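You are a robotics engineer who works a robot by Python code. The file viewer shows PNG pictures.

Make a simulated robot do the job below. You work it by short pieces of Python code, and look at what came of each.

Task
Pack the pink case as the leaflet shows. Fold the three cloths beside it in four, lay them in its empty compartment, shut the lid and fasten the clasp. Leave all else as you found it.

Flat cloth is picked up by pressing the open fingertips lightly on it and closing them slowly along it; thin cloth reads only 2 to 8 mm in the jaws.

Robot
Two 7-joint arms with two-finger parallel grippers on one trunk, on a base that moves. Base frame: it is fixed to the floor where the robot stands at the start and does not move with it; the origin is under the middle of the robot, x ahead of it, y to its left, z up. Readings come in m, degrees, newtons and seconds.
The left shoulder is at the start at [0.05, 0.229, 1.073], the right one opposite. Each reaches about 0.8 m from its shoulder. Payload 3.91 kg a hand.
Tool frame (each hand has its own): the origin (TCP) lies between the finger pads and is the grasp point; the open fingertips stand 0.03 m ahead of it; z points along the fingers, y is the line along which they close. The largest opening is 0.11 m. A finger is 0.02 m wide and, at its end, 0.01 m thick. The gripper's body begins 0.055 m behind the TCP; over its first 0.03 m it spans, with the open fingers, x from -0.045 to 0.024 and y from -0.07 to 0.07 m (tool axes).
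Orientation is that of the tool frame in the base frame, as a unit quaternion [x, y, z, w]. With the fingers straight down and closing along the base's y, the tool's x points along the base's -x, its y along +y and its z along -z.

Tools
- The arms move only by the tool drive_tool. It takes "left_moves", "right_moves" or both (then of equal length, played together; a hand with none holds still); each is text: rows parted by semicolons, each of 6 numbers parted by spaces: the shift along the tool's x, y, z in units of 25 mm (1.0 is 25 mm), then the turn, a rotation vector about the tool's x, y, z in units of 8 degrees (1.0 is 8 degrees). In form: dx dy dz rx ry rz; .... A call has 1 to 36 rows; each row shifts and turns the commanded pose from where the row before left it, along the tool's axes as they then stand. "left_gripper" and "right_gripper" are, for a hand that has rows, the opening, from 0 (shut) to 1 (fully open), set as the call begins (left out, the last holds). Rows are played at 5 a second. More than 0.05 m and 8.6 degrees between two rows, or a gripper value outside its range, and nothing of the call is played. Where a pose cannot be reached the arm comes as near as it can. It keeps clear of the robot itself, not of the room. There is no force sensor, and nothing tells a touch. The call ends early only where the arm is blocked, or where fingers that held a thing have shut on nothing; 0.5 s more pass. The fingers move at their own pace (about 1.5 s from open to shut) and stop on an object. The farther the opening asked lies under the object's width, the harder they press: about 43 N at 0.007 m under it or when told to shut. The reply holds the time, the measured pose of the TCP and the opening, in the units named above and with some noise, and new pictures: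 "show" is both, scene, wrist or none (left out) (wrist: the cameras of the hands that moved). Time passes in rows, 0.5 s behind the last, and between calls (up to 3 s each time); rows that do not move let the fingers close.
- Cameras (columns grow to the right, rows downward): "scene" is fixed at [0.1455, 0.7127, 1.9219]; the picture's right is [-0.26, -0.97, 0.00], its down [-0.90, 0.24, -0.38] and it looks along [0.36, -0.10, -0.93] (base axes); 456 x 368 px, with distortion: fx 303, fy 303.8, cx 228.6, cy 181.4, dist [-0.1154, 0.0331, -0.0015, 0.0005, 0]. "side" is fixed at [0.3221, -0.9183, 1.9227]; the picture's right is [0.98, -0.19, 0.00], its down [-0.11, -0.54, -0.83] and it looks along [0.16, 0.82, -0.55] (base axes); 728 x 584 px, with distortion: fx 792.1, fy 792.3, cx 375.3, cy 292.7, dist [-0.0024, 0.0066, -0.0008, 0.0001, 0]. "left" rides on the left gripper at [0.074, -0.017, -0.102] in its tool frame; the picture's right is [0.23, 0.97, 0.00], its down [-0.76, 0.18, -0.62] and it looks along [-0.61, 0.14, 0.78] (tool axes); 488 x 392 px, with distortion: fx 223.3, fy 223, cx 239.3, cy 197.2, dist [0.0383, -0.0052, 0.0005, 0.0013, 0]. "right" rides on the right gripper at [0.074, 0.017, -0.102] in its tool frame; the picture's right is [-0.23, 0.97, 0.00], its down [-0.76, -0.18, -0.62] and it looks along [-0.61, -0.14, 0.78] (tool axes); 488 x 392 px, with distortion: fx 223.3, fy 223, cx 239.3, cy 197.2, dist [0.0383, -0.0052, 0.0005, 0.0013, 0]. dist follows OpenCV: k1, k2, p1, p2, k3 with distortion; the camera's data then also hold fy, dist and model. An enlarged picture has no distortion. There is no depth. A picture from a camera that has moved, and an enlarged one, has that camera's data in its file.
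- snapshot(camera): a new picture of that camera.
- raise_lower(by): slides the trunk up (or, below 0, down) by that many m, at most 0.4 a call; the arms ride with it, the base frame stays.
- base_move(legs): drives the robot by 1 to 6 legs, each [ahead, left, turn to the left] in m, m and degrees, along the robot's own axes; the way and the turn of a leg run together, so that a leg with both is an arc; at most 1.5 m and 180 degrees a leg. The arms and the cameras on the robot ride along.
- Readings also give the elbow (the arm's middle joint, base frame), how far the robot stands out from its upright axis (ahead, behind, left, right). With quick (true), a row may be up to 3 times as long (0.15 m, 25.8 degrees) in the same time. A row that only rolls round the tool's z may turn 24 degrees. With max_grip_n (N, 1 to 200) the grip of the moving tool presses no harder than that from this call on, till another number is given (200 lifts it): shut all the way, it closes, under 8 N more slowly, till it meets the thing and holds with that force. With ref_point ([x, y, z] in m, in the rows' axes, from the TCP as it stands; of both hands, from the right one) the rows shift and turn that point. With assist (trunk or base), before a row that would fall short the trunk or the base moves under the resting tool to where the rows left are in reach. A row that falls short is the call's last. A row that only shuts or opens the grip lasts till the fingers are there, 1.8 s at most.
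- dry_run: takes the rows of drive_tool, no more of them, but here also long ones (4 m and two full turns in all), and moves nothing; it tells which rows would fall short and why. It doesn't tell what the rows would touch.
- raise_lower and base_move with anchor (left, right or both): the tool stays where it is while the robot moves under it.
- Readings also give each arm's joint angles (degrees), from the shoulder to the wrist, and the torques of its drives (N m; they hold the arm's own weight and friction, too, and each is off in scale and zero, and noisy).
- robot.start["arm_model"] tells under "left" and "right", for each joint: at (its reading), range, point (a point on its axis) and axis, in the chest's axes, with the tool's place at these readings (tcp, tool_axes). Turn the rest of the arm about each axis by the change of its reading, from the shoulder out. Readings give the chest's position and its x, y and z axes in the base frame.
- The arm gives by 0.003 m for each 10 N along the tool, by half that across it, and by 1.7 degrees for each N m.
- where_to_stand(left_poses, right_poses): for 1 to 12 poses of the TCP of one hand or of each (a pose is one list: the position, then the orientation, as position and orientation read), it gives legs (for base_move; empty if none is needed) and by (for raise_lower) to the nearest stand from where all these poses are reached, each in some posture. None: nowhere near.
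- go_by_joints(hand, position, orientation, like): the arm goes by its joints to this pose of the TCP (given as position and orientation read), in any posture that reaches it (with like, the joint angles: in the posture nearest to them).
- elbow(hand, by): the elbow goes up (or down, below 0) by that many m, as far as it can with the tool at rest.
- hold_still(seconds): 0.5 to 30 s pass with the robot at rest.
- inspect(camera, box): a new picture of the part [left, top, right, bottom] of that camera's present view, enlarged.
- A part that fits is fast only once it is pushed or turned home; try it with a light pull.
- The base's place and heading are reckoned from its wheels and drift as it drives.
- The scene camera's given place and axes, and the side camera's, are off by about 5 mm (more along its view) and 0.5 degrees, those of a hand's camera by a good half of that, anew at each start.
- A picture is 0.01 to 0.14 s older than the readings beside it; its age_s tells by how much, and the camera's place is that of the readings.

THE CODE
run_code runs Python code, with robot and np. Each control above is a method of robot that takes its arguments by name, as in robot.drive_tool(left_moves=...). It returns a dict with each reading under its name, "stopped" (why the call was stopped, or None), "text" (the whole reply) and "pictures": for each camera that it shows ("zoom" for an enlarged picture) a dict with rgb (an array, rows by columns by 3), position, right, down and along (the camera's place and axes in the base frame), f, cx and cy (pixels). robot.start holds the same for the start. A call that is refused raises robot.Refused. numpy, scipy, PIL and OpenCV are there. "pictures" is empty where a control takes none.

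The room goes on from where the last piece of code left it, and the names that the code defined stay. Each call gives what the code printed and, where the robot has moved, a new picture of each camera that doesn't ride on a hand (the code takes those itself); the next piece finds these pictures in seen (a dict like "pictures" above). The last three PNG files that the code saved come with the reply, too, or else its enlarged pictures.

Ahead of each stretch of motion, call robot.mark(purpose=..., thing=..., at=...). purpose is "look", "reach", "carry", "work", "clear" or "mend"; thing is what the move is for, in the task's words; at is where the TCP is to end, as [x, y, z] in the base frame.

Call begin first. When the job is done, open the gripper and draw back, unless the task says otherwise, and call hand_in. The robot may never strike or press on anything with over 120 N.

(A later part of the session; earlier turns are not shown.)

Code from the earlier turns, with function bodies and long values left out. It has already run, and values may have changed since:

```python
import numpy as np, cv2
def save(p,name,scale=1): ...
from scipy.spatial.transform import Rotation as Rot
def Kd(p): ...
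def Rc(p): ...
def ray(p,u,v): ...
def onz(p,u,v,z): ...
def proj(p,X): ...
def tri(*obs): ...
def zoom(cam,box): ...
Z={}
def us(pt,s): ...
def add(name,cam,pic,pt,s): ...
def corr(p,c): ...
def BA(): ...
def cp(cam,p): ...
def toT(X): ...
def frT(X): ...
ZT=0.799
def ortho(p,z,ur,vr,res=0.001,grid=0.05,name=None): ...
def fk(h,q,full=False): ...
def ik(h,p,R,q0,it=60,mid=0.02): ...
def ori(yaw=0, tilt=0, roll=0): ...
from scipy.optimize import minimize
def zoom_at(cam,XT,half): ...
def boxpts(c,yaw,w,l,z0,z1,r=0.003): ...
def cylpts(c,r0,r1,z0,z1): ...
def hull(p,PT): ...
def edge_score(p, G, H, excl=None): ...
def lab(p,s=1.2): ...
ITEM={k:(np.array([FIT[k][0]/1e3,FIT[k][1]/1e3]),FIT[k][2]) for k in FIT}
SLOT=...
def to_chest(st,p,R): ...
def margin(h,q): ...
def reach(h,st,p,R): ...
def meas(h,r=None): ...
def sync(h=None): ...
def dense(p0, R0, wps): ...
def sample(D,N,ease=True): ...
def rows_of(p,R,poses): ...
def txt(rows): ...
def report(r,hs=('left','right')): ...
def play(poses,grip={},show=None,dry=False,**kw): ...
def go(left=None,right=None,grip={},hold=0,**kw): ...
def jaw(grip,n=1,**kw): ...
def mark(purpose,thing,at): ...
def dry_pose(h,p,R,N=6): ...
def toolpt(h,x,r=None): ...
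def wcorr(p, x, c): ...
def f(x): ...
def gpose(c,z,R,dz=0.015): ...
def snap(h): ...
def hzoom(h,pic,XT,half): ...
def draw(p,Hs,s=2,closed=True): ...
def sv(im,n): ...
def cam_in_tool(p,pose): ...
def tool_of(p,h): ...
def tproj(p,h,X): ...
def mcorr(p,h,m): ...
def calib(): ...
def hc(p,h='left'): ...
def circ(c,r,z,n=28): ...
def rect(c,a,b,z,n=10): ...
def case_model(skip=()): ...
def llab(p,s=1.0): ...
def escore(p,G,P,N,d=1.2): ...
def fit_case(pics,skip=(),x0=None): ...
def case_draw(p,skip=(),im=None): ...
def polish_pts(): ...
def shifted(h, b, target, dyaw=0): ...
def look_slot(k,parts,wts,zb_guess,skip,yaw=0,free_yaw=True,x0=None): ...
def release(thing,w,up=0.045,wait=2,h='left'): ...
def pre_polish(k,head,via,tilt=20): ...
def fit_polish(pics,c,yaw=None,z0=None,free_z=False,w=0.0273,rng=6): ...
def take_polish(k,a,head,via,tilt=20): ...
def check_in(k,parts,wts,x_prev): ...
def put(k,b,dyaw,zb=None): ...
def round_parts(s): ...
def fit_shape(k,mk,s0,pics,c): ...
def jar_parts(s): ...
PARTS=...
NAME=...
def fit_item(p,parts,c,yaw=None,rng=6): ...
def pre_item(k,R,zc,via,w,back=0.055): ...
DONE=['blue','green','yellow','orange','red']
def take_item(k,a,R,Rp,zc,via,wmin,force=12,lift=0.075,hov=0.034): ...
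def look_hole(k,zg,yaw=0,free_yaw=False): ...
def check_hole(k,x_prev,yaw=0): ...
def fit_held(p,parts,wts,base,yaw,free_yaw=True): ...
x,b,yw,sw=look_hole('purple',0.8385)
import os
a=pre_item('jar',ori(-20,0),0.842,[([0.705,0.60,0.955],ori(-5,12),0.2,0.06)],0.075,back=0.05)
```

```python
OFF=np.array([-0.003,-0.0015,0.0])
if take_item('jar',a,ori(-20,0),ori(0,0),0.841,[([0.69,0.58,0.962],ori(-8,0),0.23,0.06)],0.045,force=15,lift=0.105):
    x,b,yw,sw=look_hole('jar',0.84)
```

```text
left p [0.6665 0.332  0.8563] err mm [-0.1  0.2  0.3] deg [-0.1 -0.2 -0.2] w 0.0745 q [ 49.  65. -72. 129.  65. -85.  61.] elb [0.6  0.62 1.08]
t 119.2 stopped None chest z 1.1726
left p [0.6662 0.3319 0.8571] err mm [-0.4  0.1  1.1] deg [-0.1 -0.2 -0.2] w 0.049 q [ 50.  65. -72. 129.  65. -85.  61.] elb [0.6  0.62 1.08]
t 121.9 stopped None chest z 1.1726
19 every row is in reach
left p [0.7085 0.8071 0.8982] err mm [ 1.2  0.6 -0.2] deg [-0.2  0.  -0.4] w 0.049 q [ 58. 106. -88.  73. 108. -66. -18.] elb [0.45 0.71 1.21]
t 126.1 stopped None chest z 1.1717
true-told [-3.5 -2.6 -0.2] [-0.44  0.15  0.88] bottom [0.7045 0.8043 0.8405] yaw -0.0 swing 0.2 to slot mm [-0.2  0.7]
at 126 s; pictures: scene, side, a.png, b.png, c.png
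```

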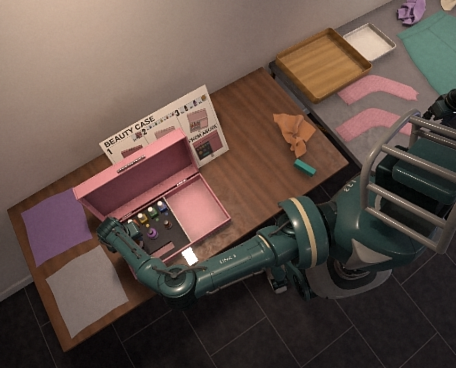

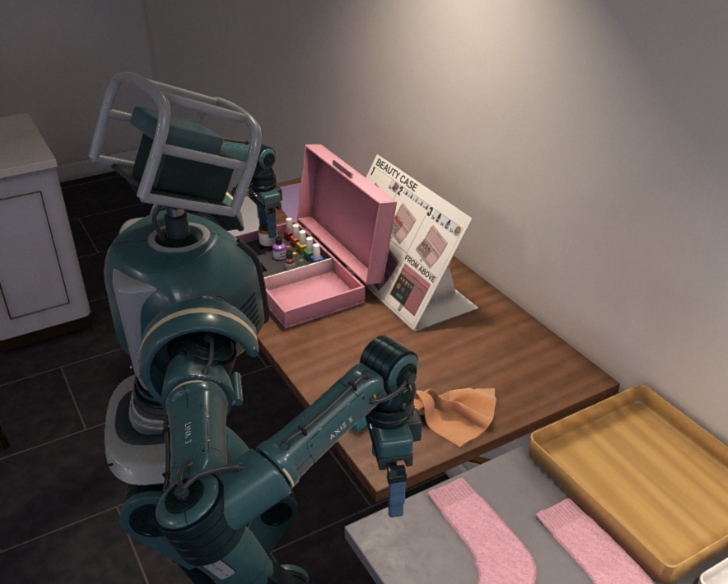

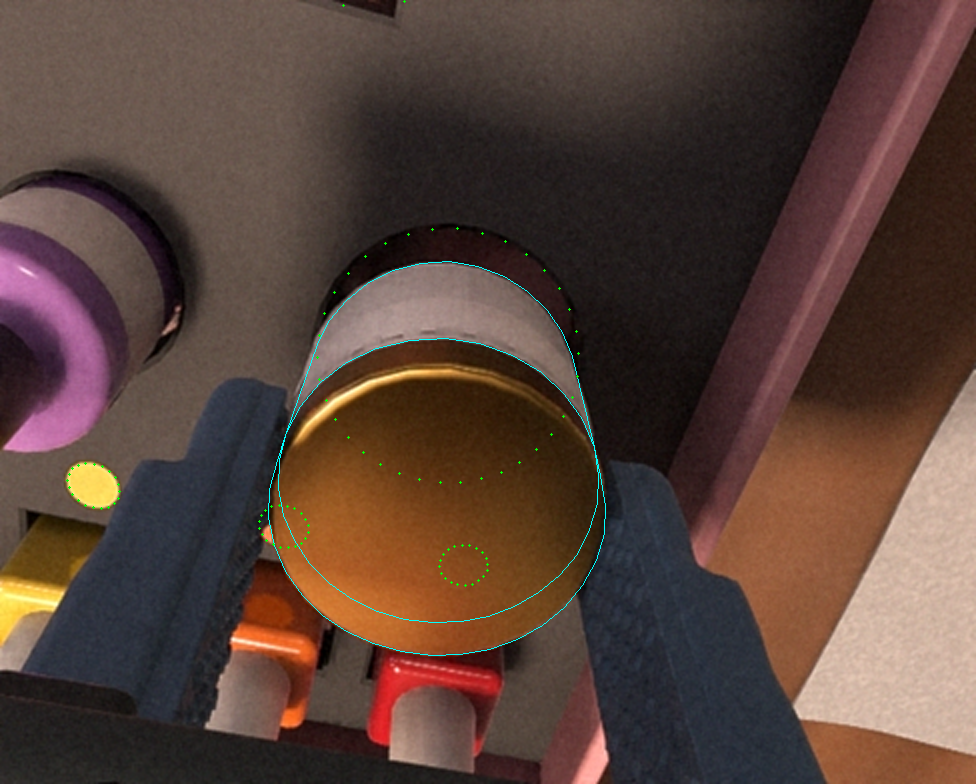

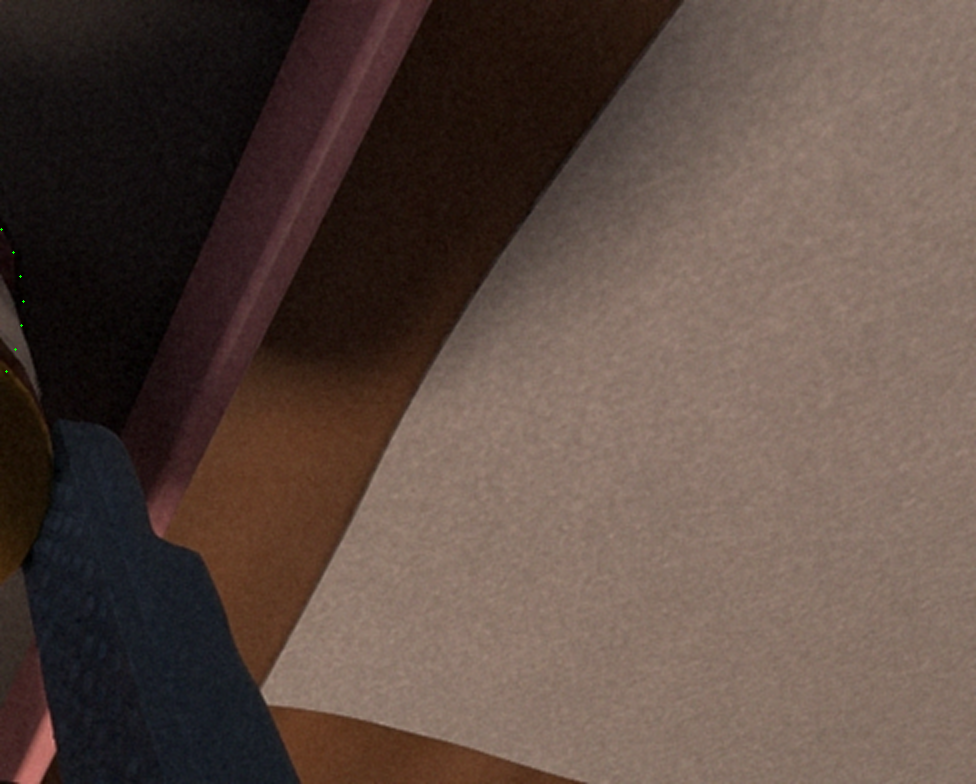

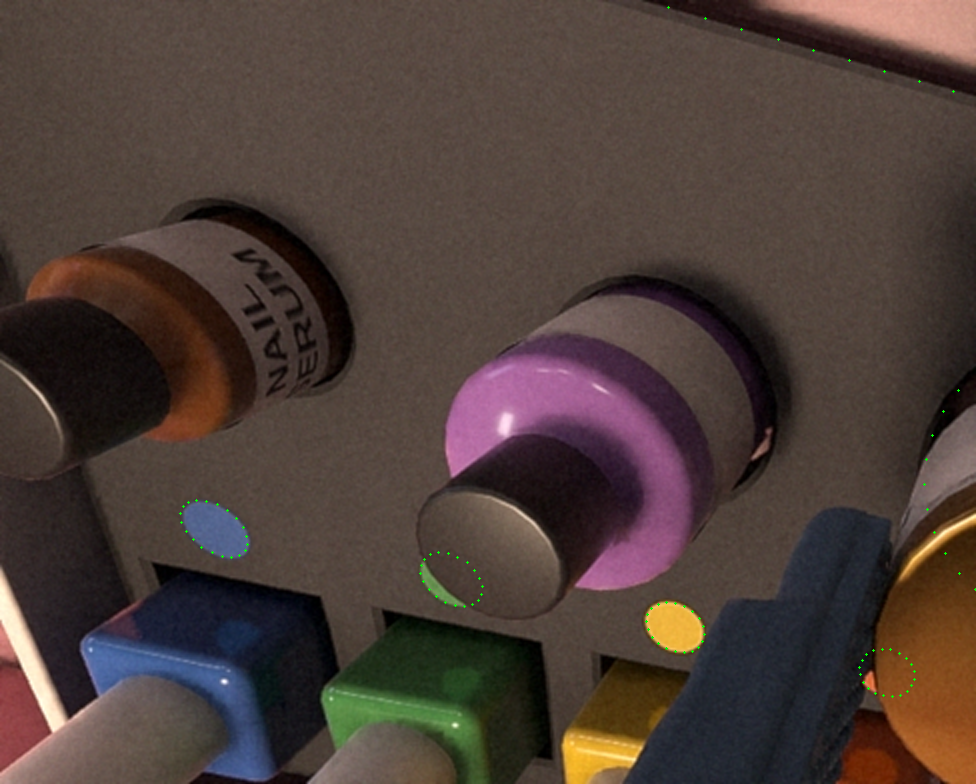

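```python
put('jar',b+[0.0003,0,0],0)
ok=check_hole('jar',x)
c=ITEM['buffer'][0];pics=[cp('side',Z['si_r']),zoom_at('scene',[*c,0.815],35)];G=[lab(p) for p in pics]
def f(x): return -sum(edge_score(p,g,hull(p,boxpts(x[:2]/1e3,x[2],x[3]/1e3,x[4]/1e3,ZT,ZT+x[5]/1e3,0.002))) for p,g in zip(pics,G))
x0=np.array([608.8,95,20.5,24.5,89,30])
for it in range(3): x0=minimize(f,x0,method='Nelder-Mead',options=dict(initial_simplex=np.vstack([x0,x0+np.eye(6)]),maxfev=500)).x
print(x0);ITEM['buffer']=(x0[:2]/1e3,x0[2]);PARTS['buffer']=[boxpts((0,0),0,x0[3]/1e3,x0[4]/1e3,0,x0[5]/1e3,0.002)];BH=x0[5]/1e3
if ok:
    DONE.append('jar')
    release(NAME['jar'],0.058,up=0.07)
    a=pre_item('buffer',ori(ITEM['buffer'][1],0),0.8345,[([0.695,0.72,0.95],ori(0,0),0.2,0.04),([0.685,0.32,0.95],ori(12,0),0.23,0.1)],0.05,back=0.045)
```

```text
left p [0.7071 0.8077 0.8659] err mm [0.7 0.5 0.4] deg [-0.2  0.  -0.4] w 0.049 q [ 57. 103. -92.  71. 110. -60. -19.] elb [0.46 0.71 1.2 ]
t 127.6 stopped None chest z 1.1717
in? [0.7058 0.8057 0.8134] 0.0 0.7 [-1.5 -0.7]
[608.9635  94.7334  21.3245  24.2438  89.3624  32.1523]
at 128 s; pictures: scene, side, c.png
```

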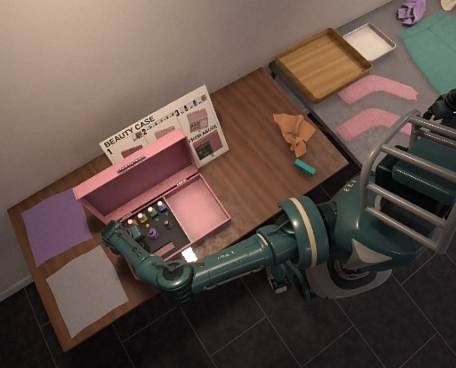

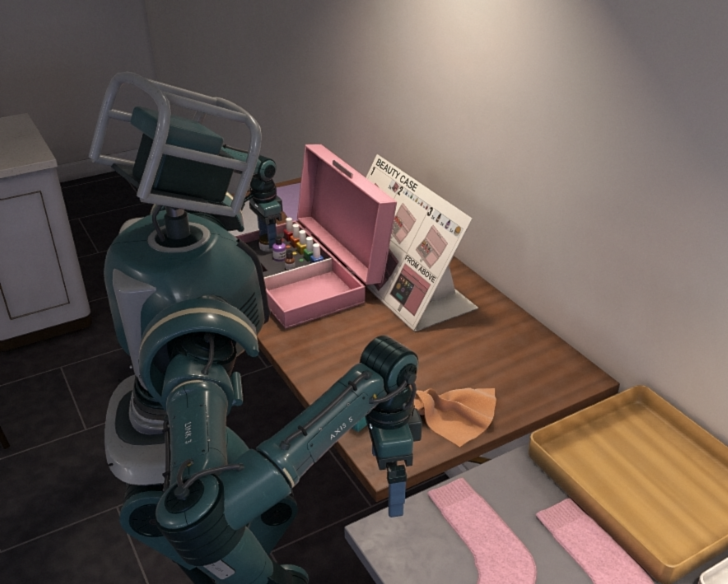

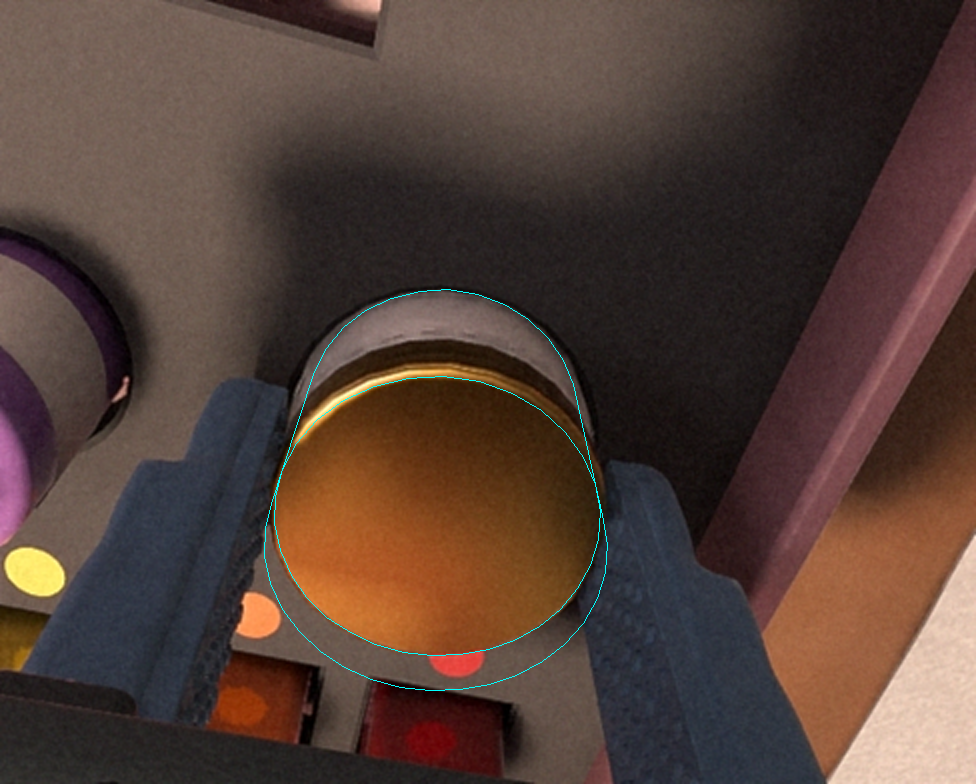

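```python
DONE.append('jar')
release(NAME['jar'],0.058,up=0.07)
a=pre_item('buffer',ori(ITEM['buffer'][1],0),0.8335,[([0.695,0.72,0.95],ori(0,0),0.2,0.04),([0.685,0.32,0.95],ori(12,0),0.23,0.1)],0.05,back=0.045)
```

```text
left p [0.7068 0.8075 0.9356] err mm [0.3 0.3 0.1] deg [-0.2  0.  -0.3] w 0.0582 q [ 57. 109. -82.  75. 106. -71. -17.] elb [0.44 0.71 1.22]
t 129.4 stopped None chest z 1.1717
19 every row is in reach
left p [0.6084 0.0953 0.894 ] err mm [-0.6  0.5  0.5] deg [-0.1 -0.  -0.3] w 0.049 q [ 67.  18. -84. 111.  69. -96. 130.] elb [0.69 0.38 1.06]
t 133.7 stopped None chest z 1.1717
seen (array([0.608 , 0.0921]), np.float64(20.99343702521759), np.float64(0.7998186578152667)) diff mm [-1.0003 -2.6126]
at 134 s; pictures: scene, side, b.png, a.png
```

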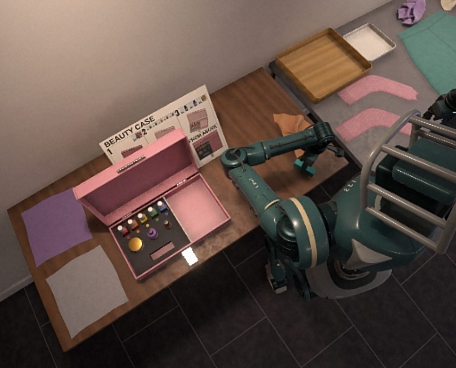

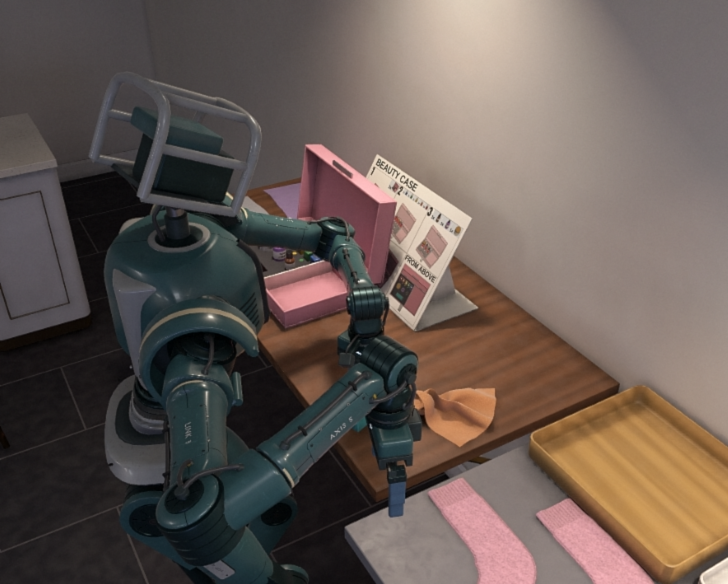

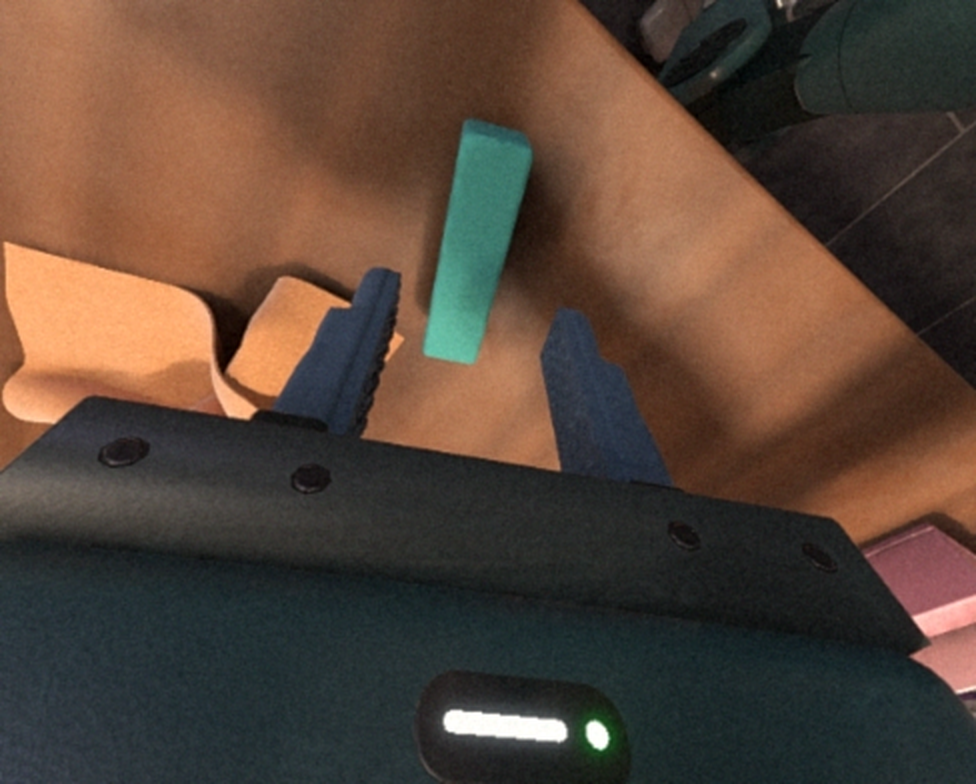

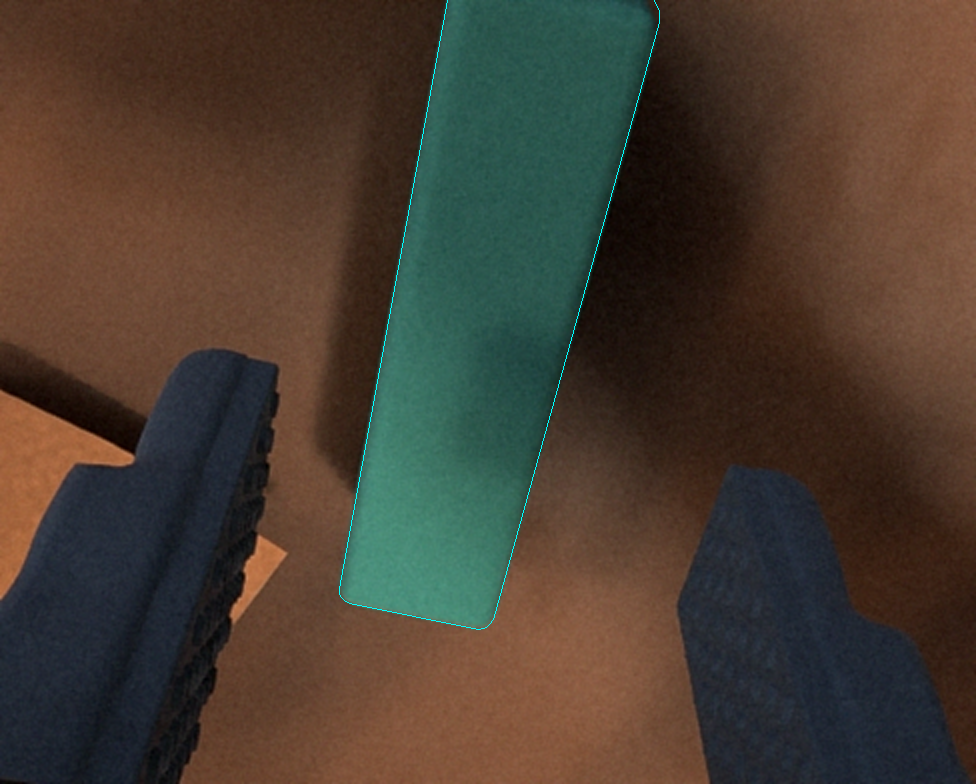

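```python
OFF=np.array([-0.003,-0.0005,0.0])
if take_item('buffer',a,ori(a[1],0),ori(89.4,0),0.834,[([0.69,0.40,0.94],ori(55,0),0.23,0.12)],0.020,force=10,lift=0.088):
    zs=[hc(zoom('left',[120,20,380,228])),hc(zoom('left',[0,0,240,200]))]
    save(snap('left'),'c.png',2)
    x,c0=fit_case(zs,skip=DONE);zs=[wcorr(z,x,c0) for z in zs]
    b,yw,sw,im=fit_held(zs[0],PARTS['buffer'],[1],np.r_[SLOT['buffer'],0.841],90,True)
    print('true-told',(x[:3]*1e3).round(1),np.degrees(x[3:]).round(2),'bottom',b,'yaw',round(yw,1),'swing',round(sw,1),'to slot mm',((np.array(SLOT['buffer'])-b[:2])*1e3).round(1))
    sv(case_draw(zs[0],DONE,im=im),'a.png');sv(case_draw(zs[1],DONE),'b.png')
```

```text
left p [0.6069 0.0922 0.8503] err mm [-1.1  0.1  1.3] deg [-0.1 -0.  -0.1] w 0.049 q [ 63.  17. -87. 107.  64. -92. 129.] elb [0.68 0.38 1.04]
t 135.1 stopped None chest z 1.1717
left p [0.6068 0.092  0.8504] err mm [-1.1 -0.1  1.4] deg [-0.1 -0.  -0.1] w 0.0216 q [ 63.  17. -87. 107.  64. -92. 129.] elb [0.68 0.38 1.04]
t 137.3 stopped None chest z 1.1717
22 every row is in reach
left p [0.6401 0.7386 0.8917] err mm [0.1 0.3 0.3] deg [ 0.1 -0.2 -0.1] w 0.02 q [ 61. 119. -94. 101. 100. -58.  87.] elb [0.38 0.71 1.24]
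t 142.1 stopped None chest z 1.1724
true-told [-3.9 -3.   0. ] [-0.65  0.17  0.78] bottom [0.6393 0.7381 0.8385] yaw 90.1 swing 0.2 to slot mm [-2.3 -0.3]
at 142 s; pictures: scene, side, c.png, a.png, b.png
```

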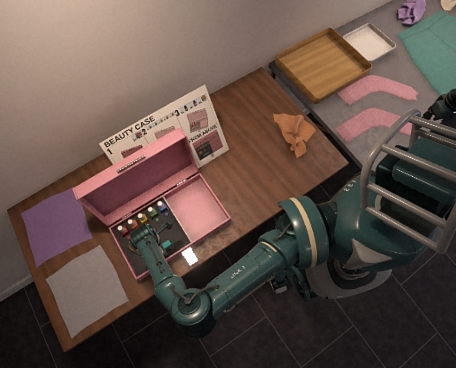

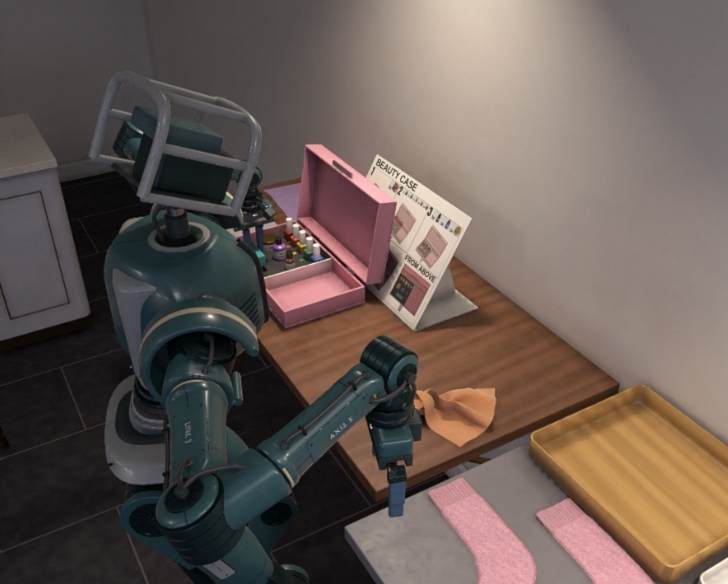

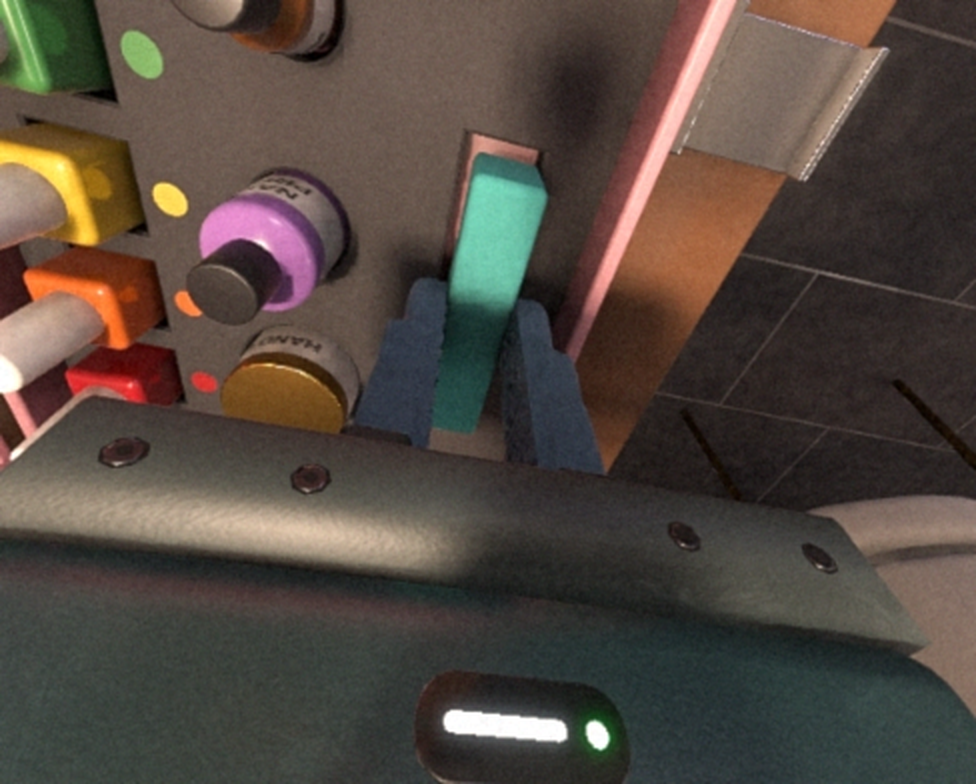

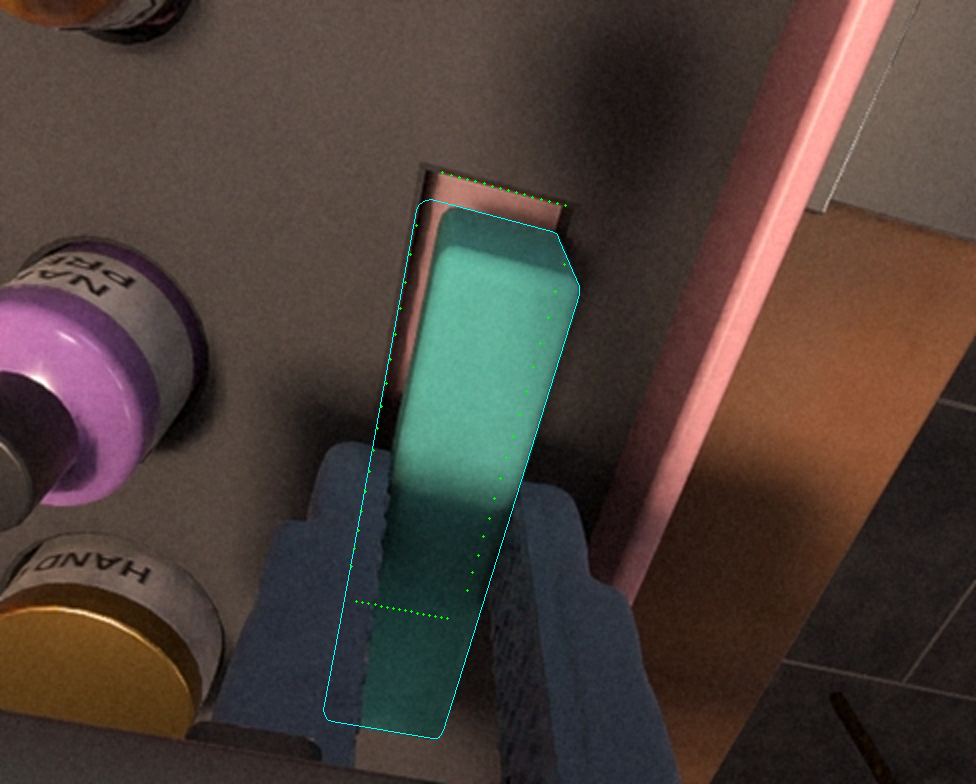

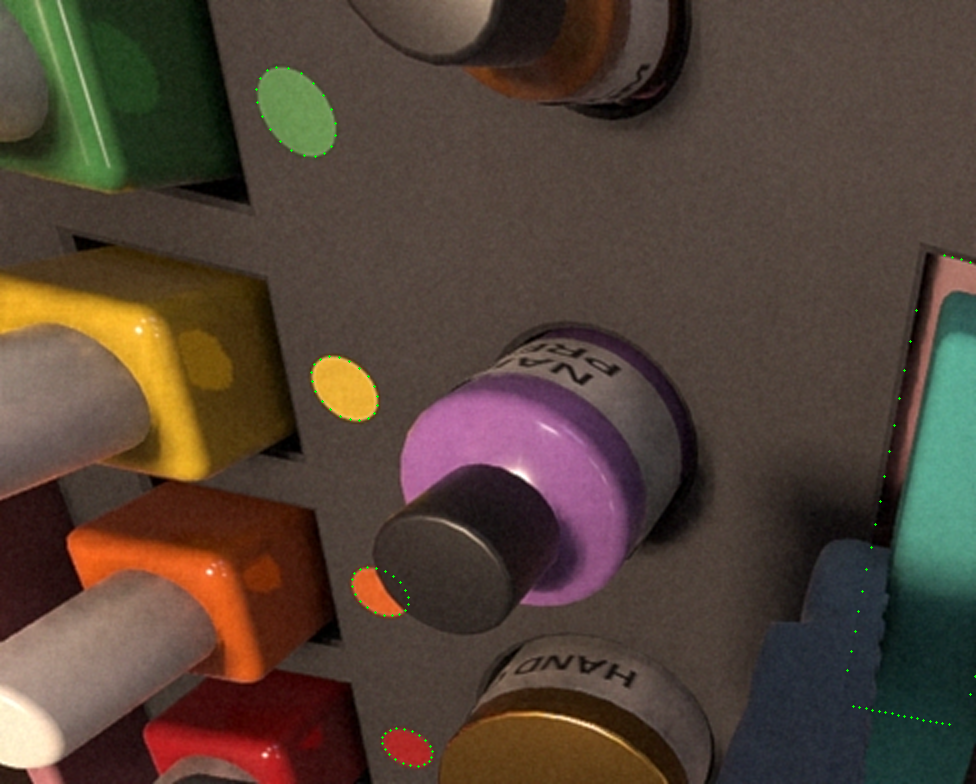

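```python
PARTS['buffer']=[boxpts((0,0),0,0.0202,0.0894,0,BH,0.002)]
b,yw,sw,im=fit_held(zs[0],PARTS['buffer'],[1],np.r_[0.6362,0.7366,0.8405],90,True);print(b,yw,sw);sv(im,'a.png')
d=np.array(SLOT['buffer'])-b[:2]
if np.linalg.norm(b[:2]-[0.6362,0.7366])<0.002 and abs(yw-90)<1.5 and abs(sw)<1.5:
    b[2]=0.5*(b[2]+0.8917-0.8504+0.7998)
    put('buffer',b-[0.0003,0,0],90-yw);save(zoom('left',[120,20,380,228]),'b.png',2)
```

```text
[0.6372 0.738  0.8386] 90.33419464520765 0.412140538666646
left p [0.6405 0.738  0.8595] err mm [ 0.7 -0.1  0.4] deg [ 0.1 -0.2 -0.2] w 0.02 q [  62.  116. -100.   99.   98.  -54.   87.] elb [0.4  0.71 1.22]
t 143.7 stopped None chest z 1.1717
at 144 s; pictures: scene, side, a.png, b.png
```

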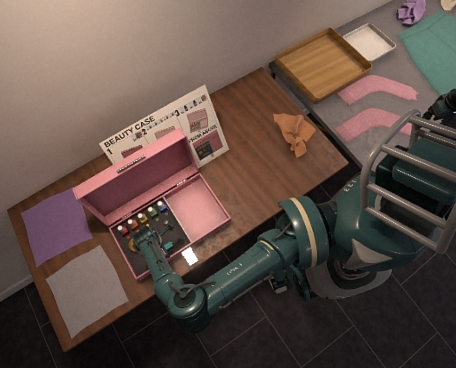

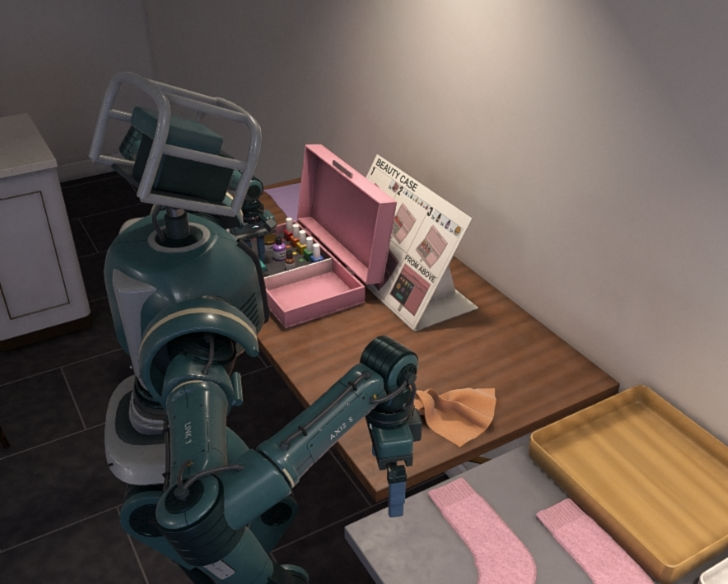

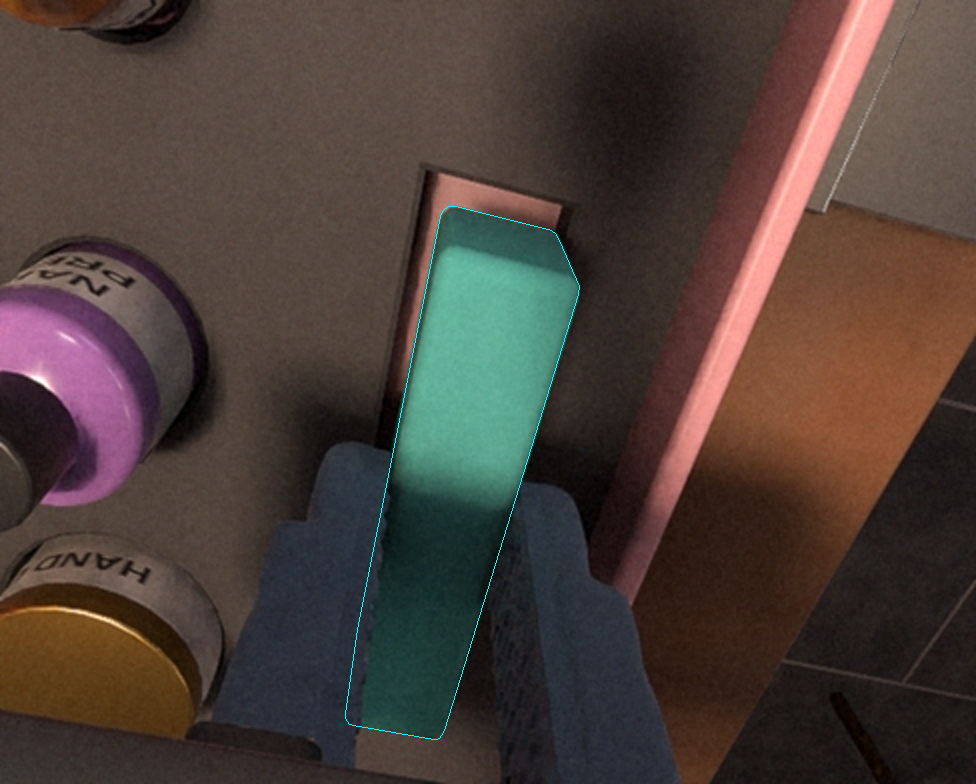

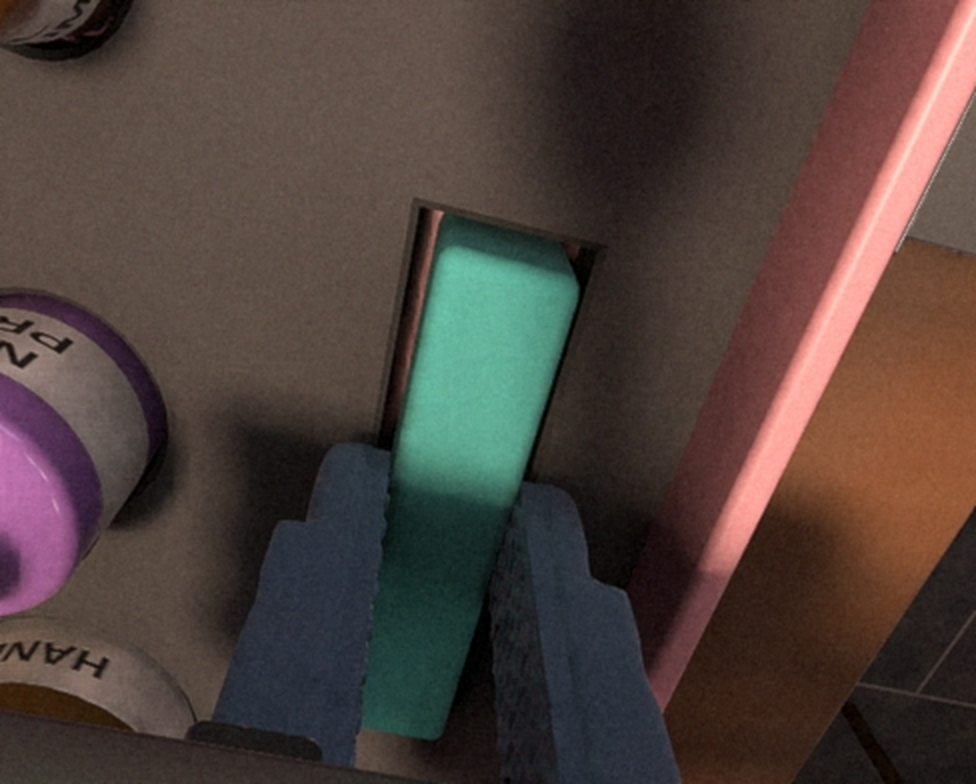

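```python
ZC1=hc(zoom('left',[330,0,488,126]));XC1=x.copy();PC1=hc(snap('left'))
release(NAME['buffer'],0.032,up=0.075)
PC2=hc(snap('left'));save(PC2,'a.png',2);ZC2=hc(zoom('left',[300,20,440,132]))
save(ZC1,'b.png',2);save(ZC2,'c.png',2)
```

```text
left p [0.6402 0.738  0.9346] err mm [ 0.4 -0.1  0.5] deg [-0.1 -0.1 -0.1] w 0.0322 q [ 61. 123. -87. 102. 101. -65.  86.] elb [0.37 0.7  1.25]
t 145.5 stopped None chest z 1.1717
at 146 s; pictures: scene, side, a.png, b.png, c.png
```

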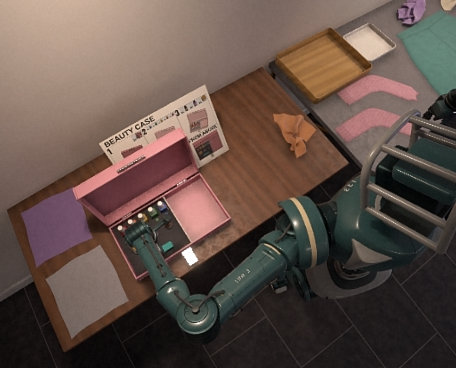

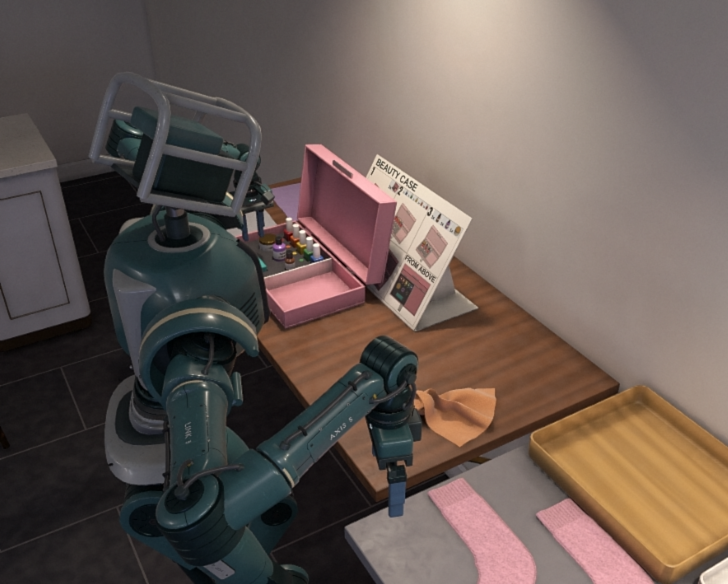

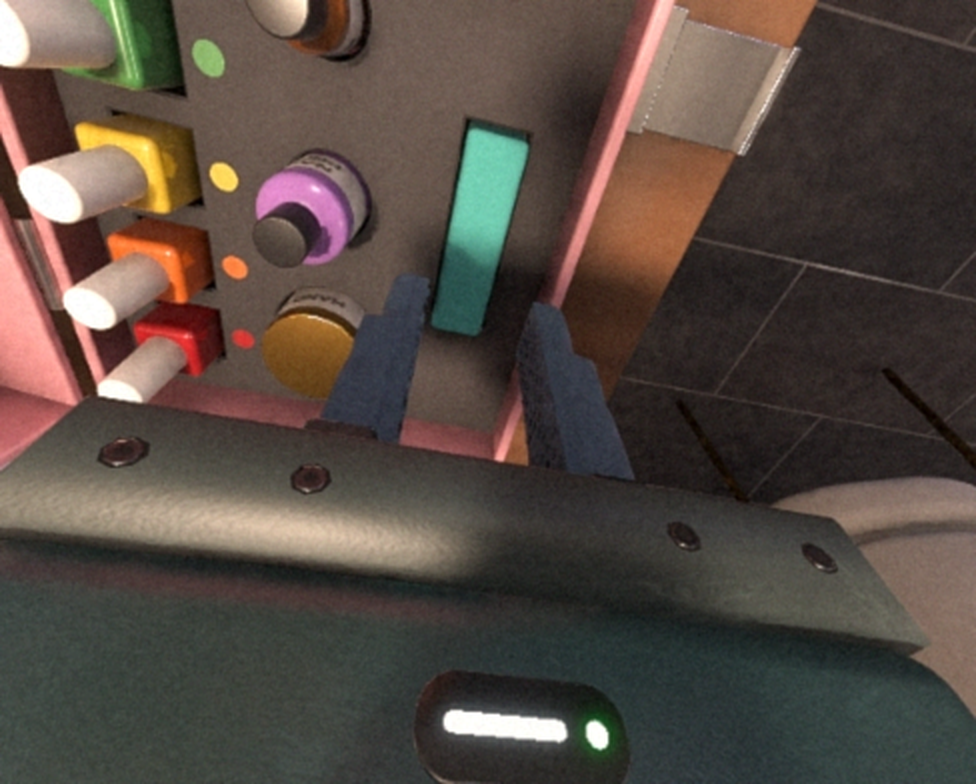

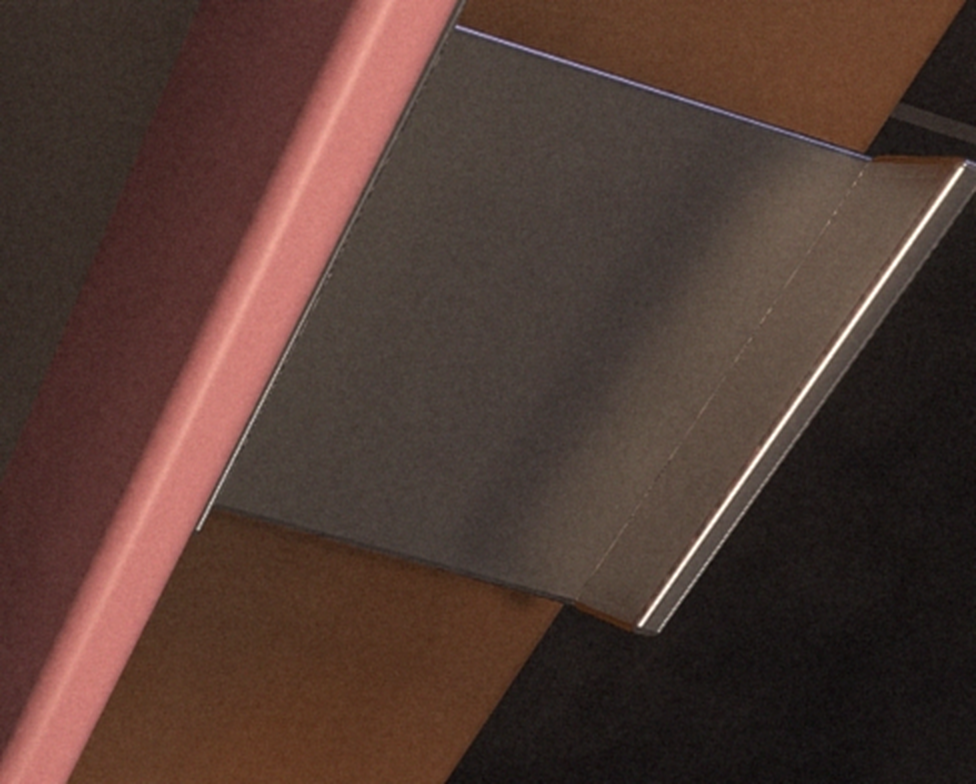

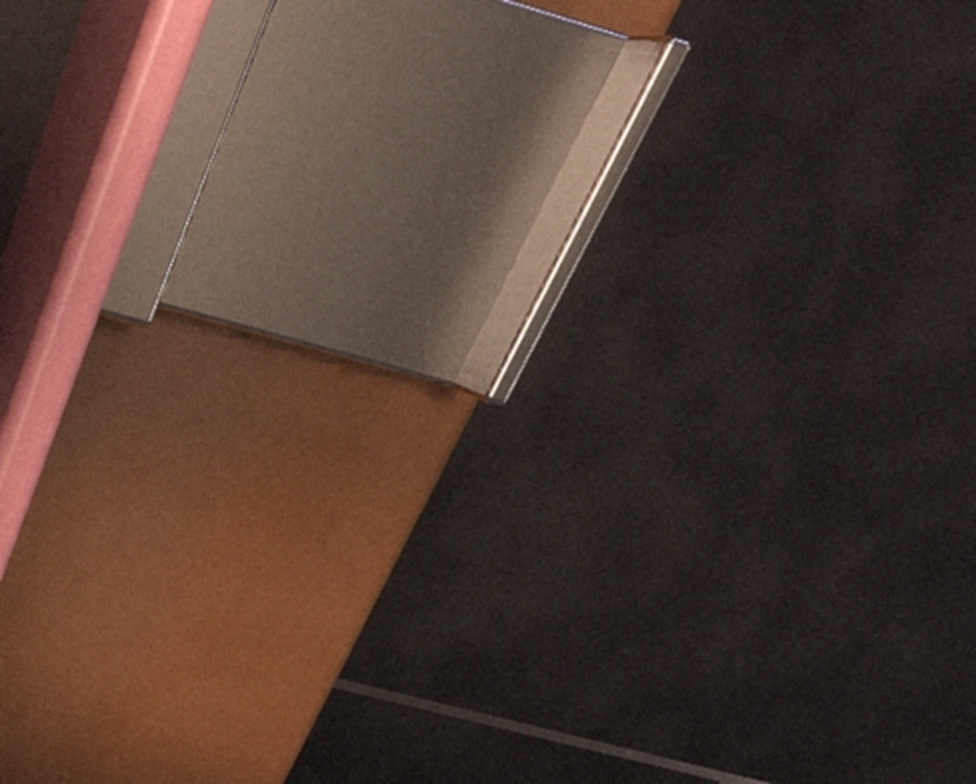

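```python
OC1=cp('scene',zoom('scene',[262,102,338,164]));save(OC1,'a.png',2.2)
OC2=cp('side',zoom('side',[385,365,505,461]));save(OC2,'b.png',1.4)
im=ortho(OC1,0.802,(0.62,0.93),(-0.12,0.16),res=0.0003,grid=0.02,name='c.png')
```

```text
at 146 s; pictures: a.png, b.png, c.png
```

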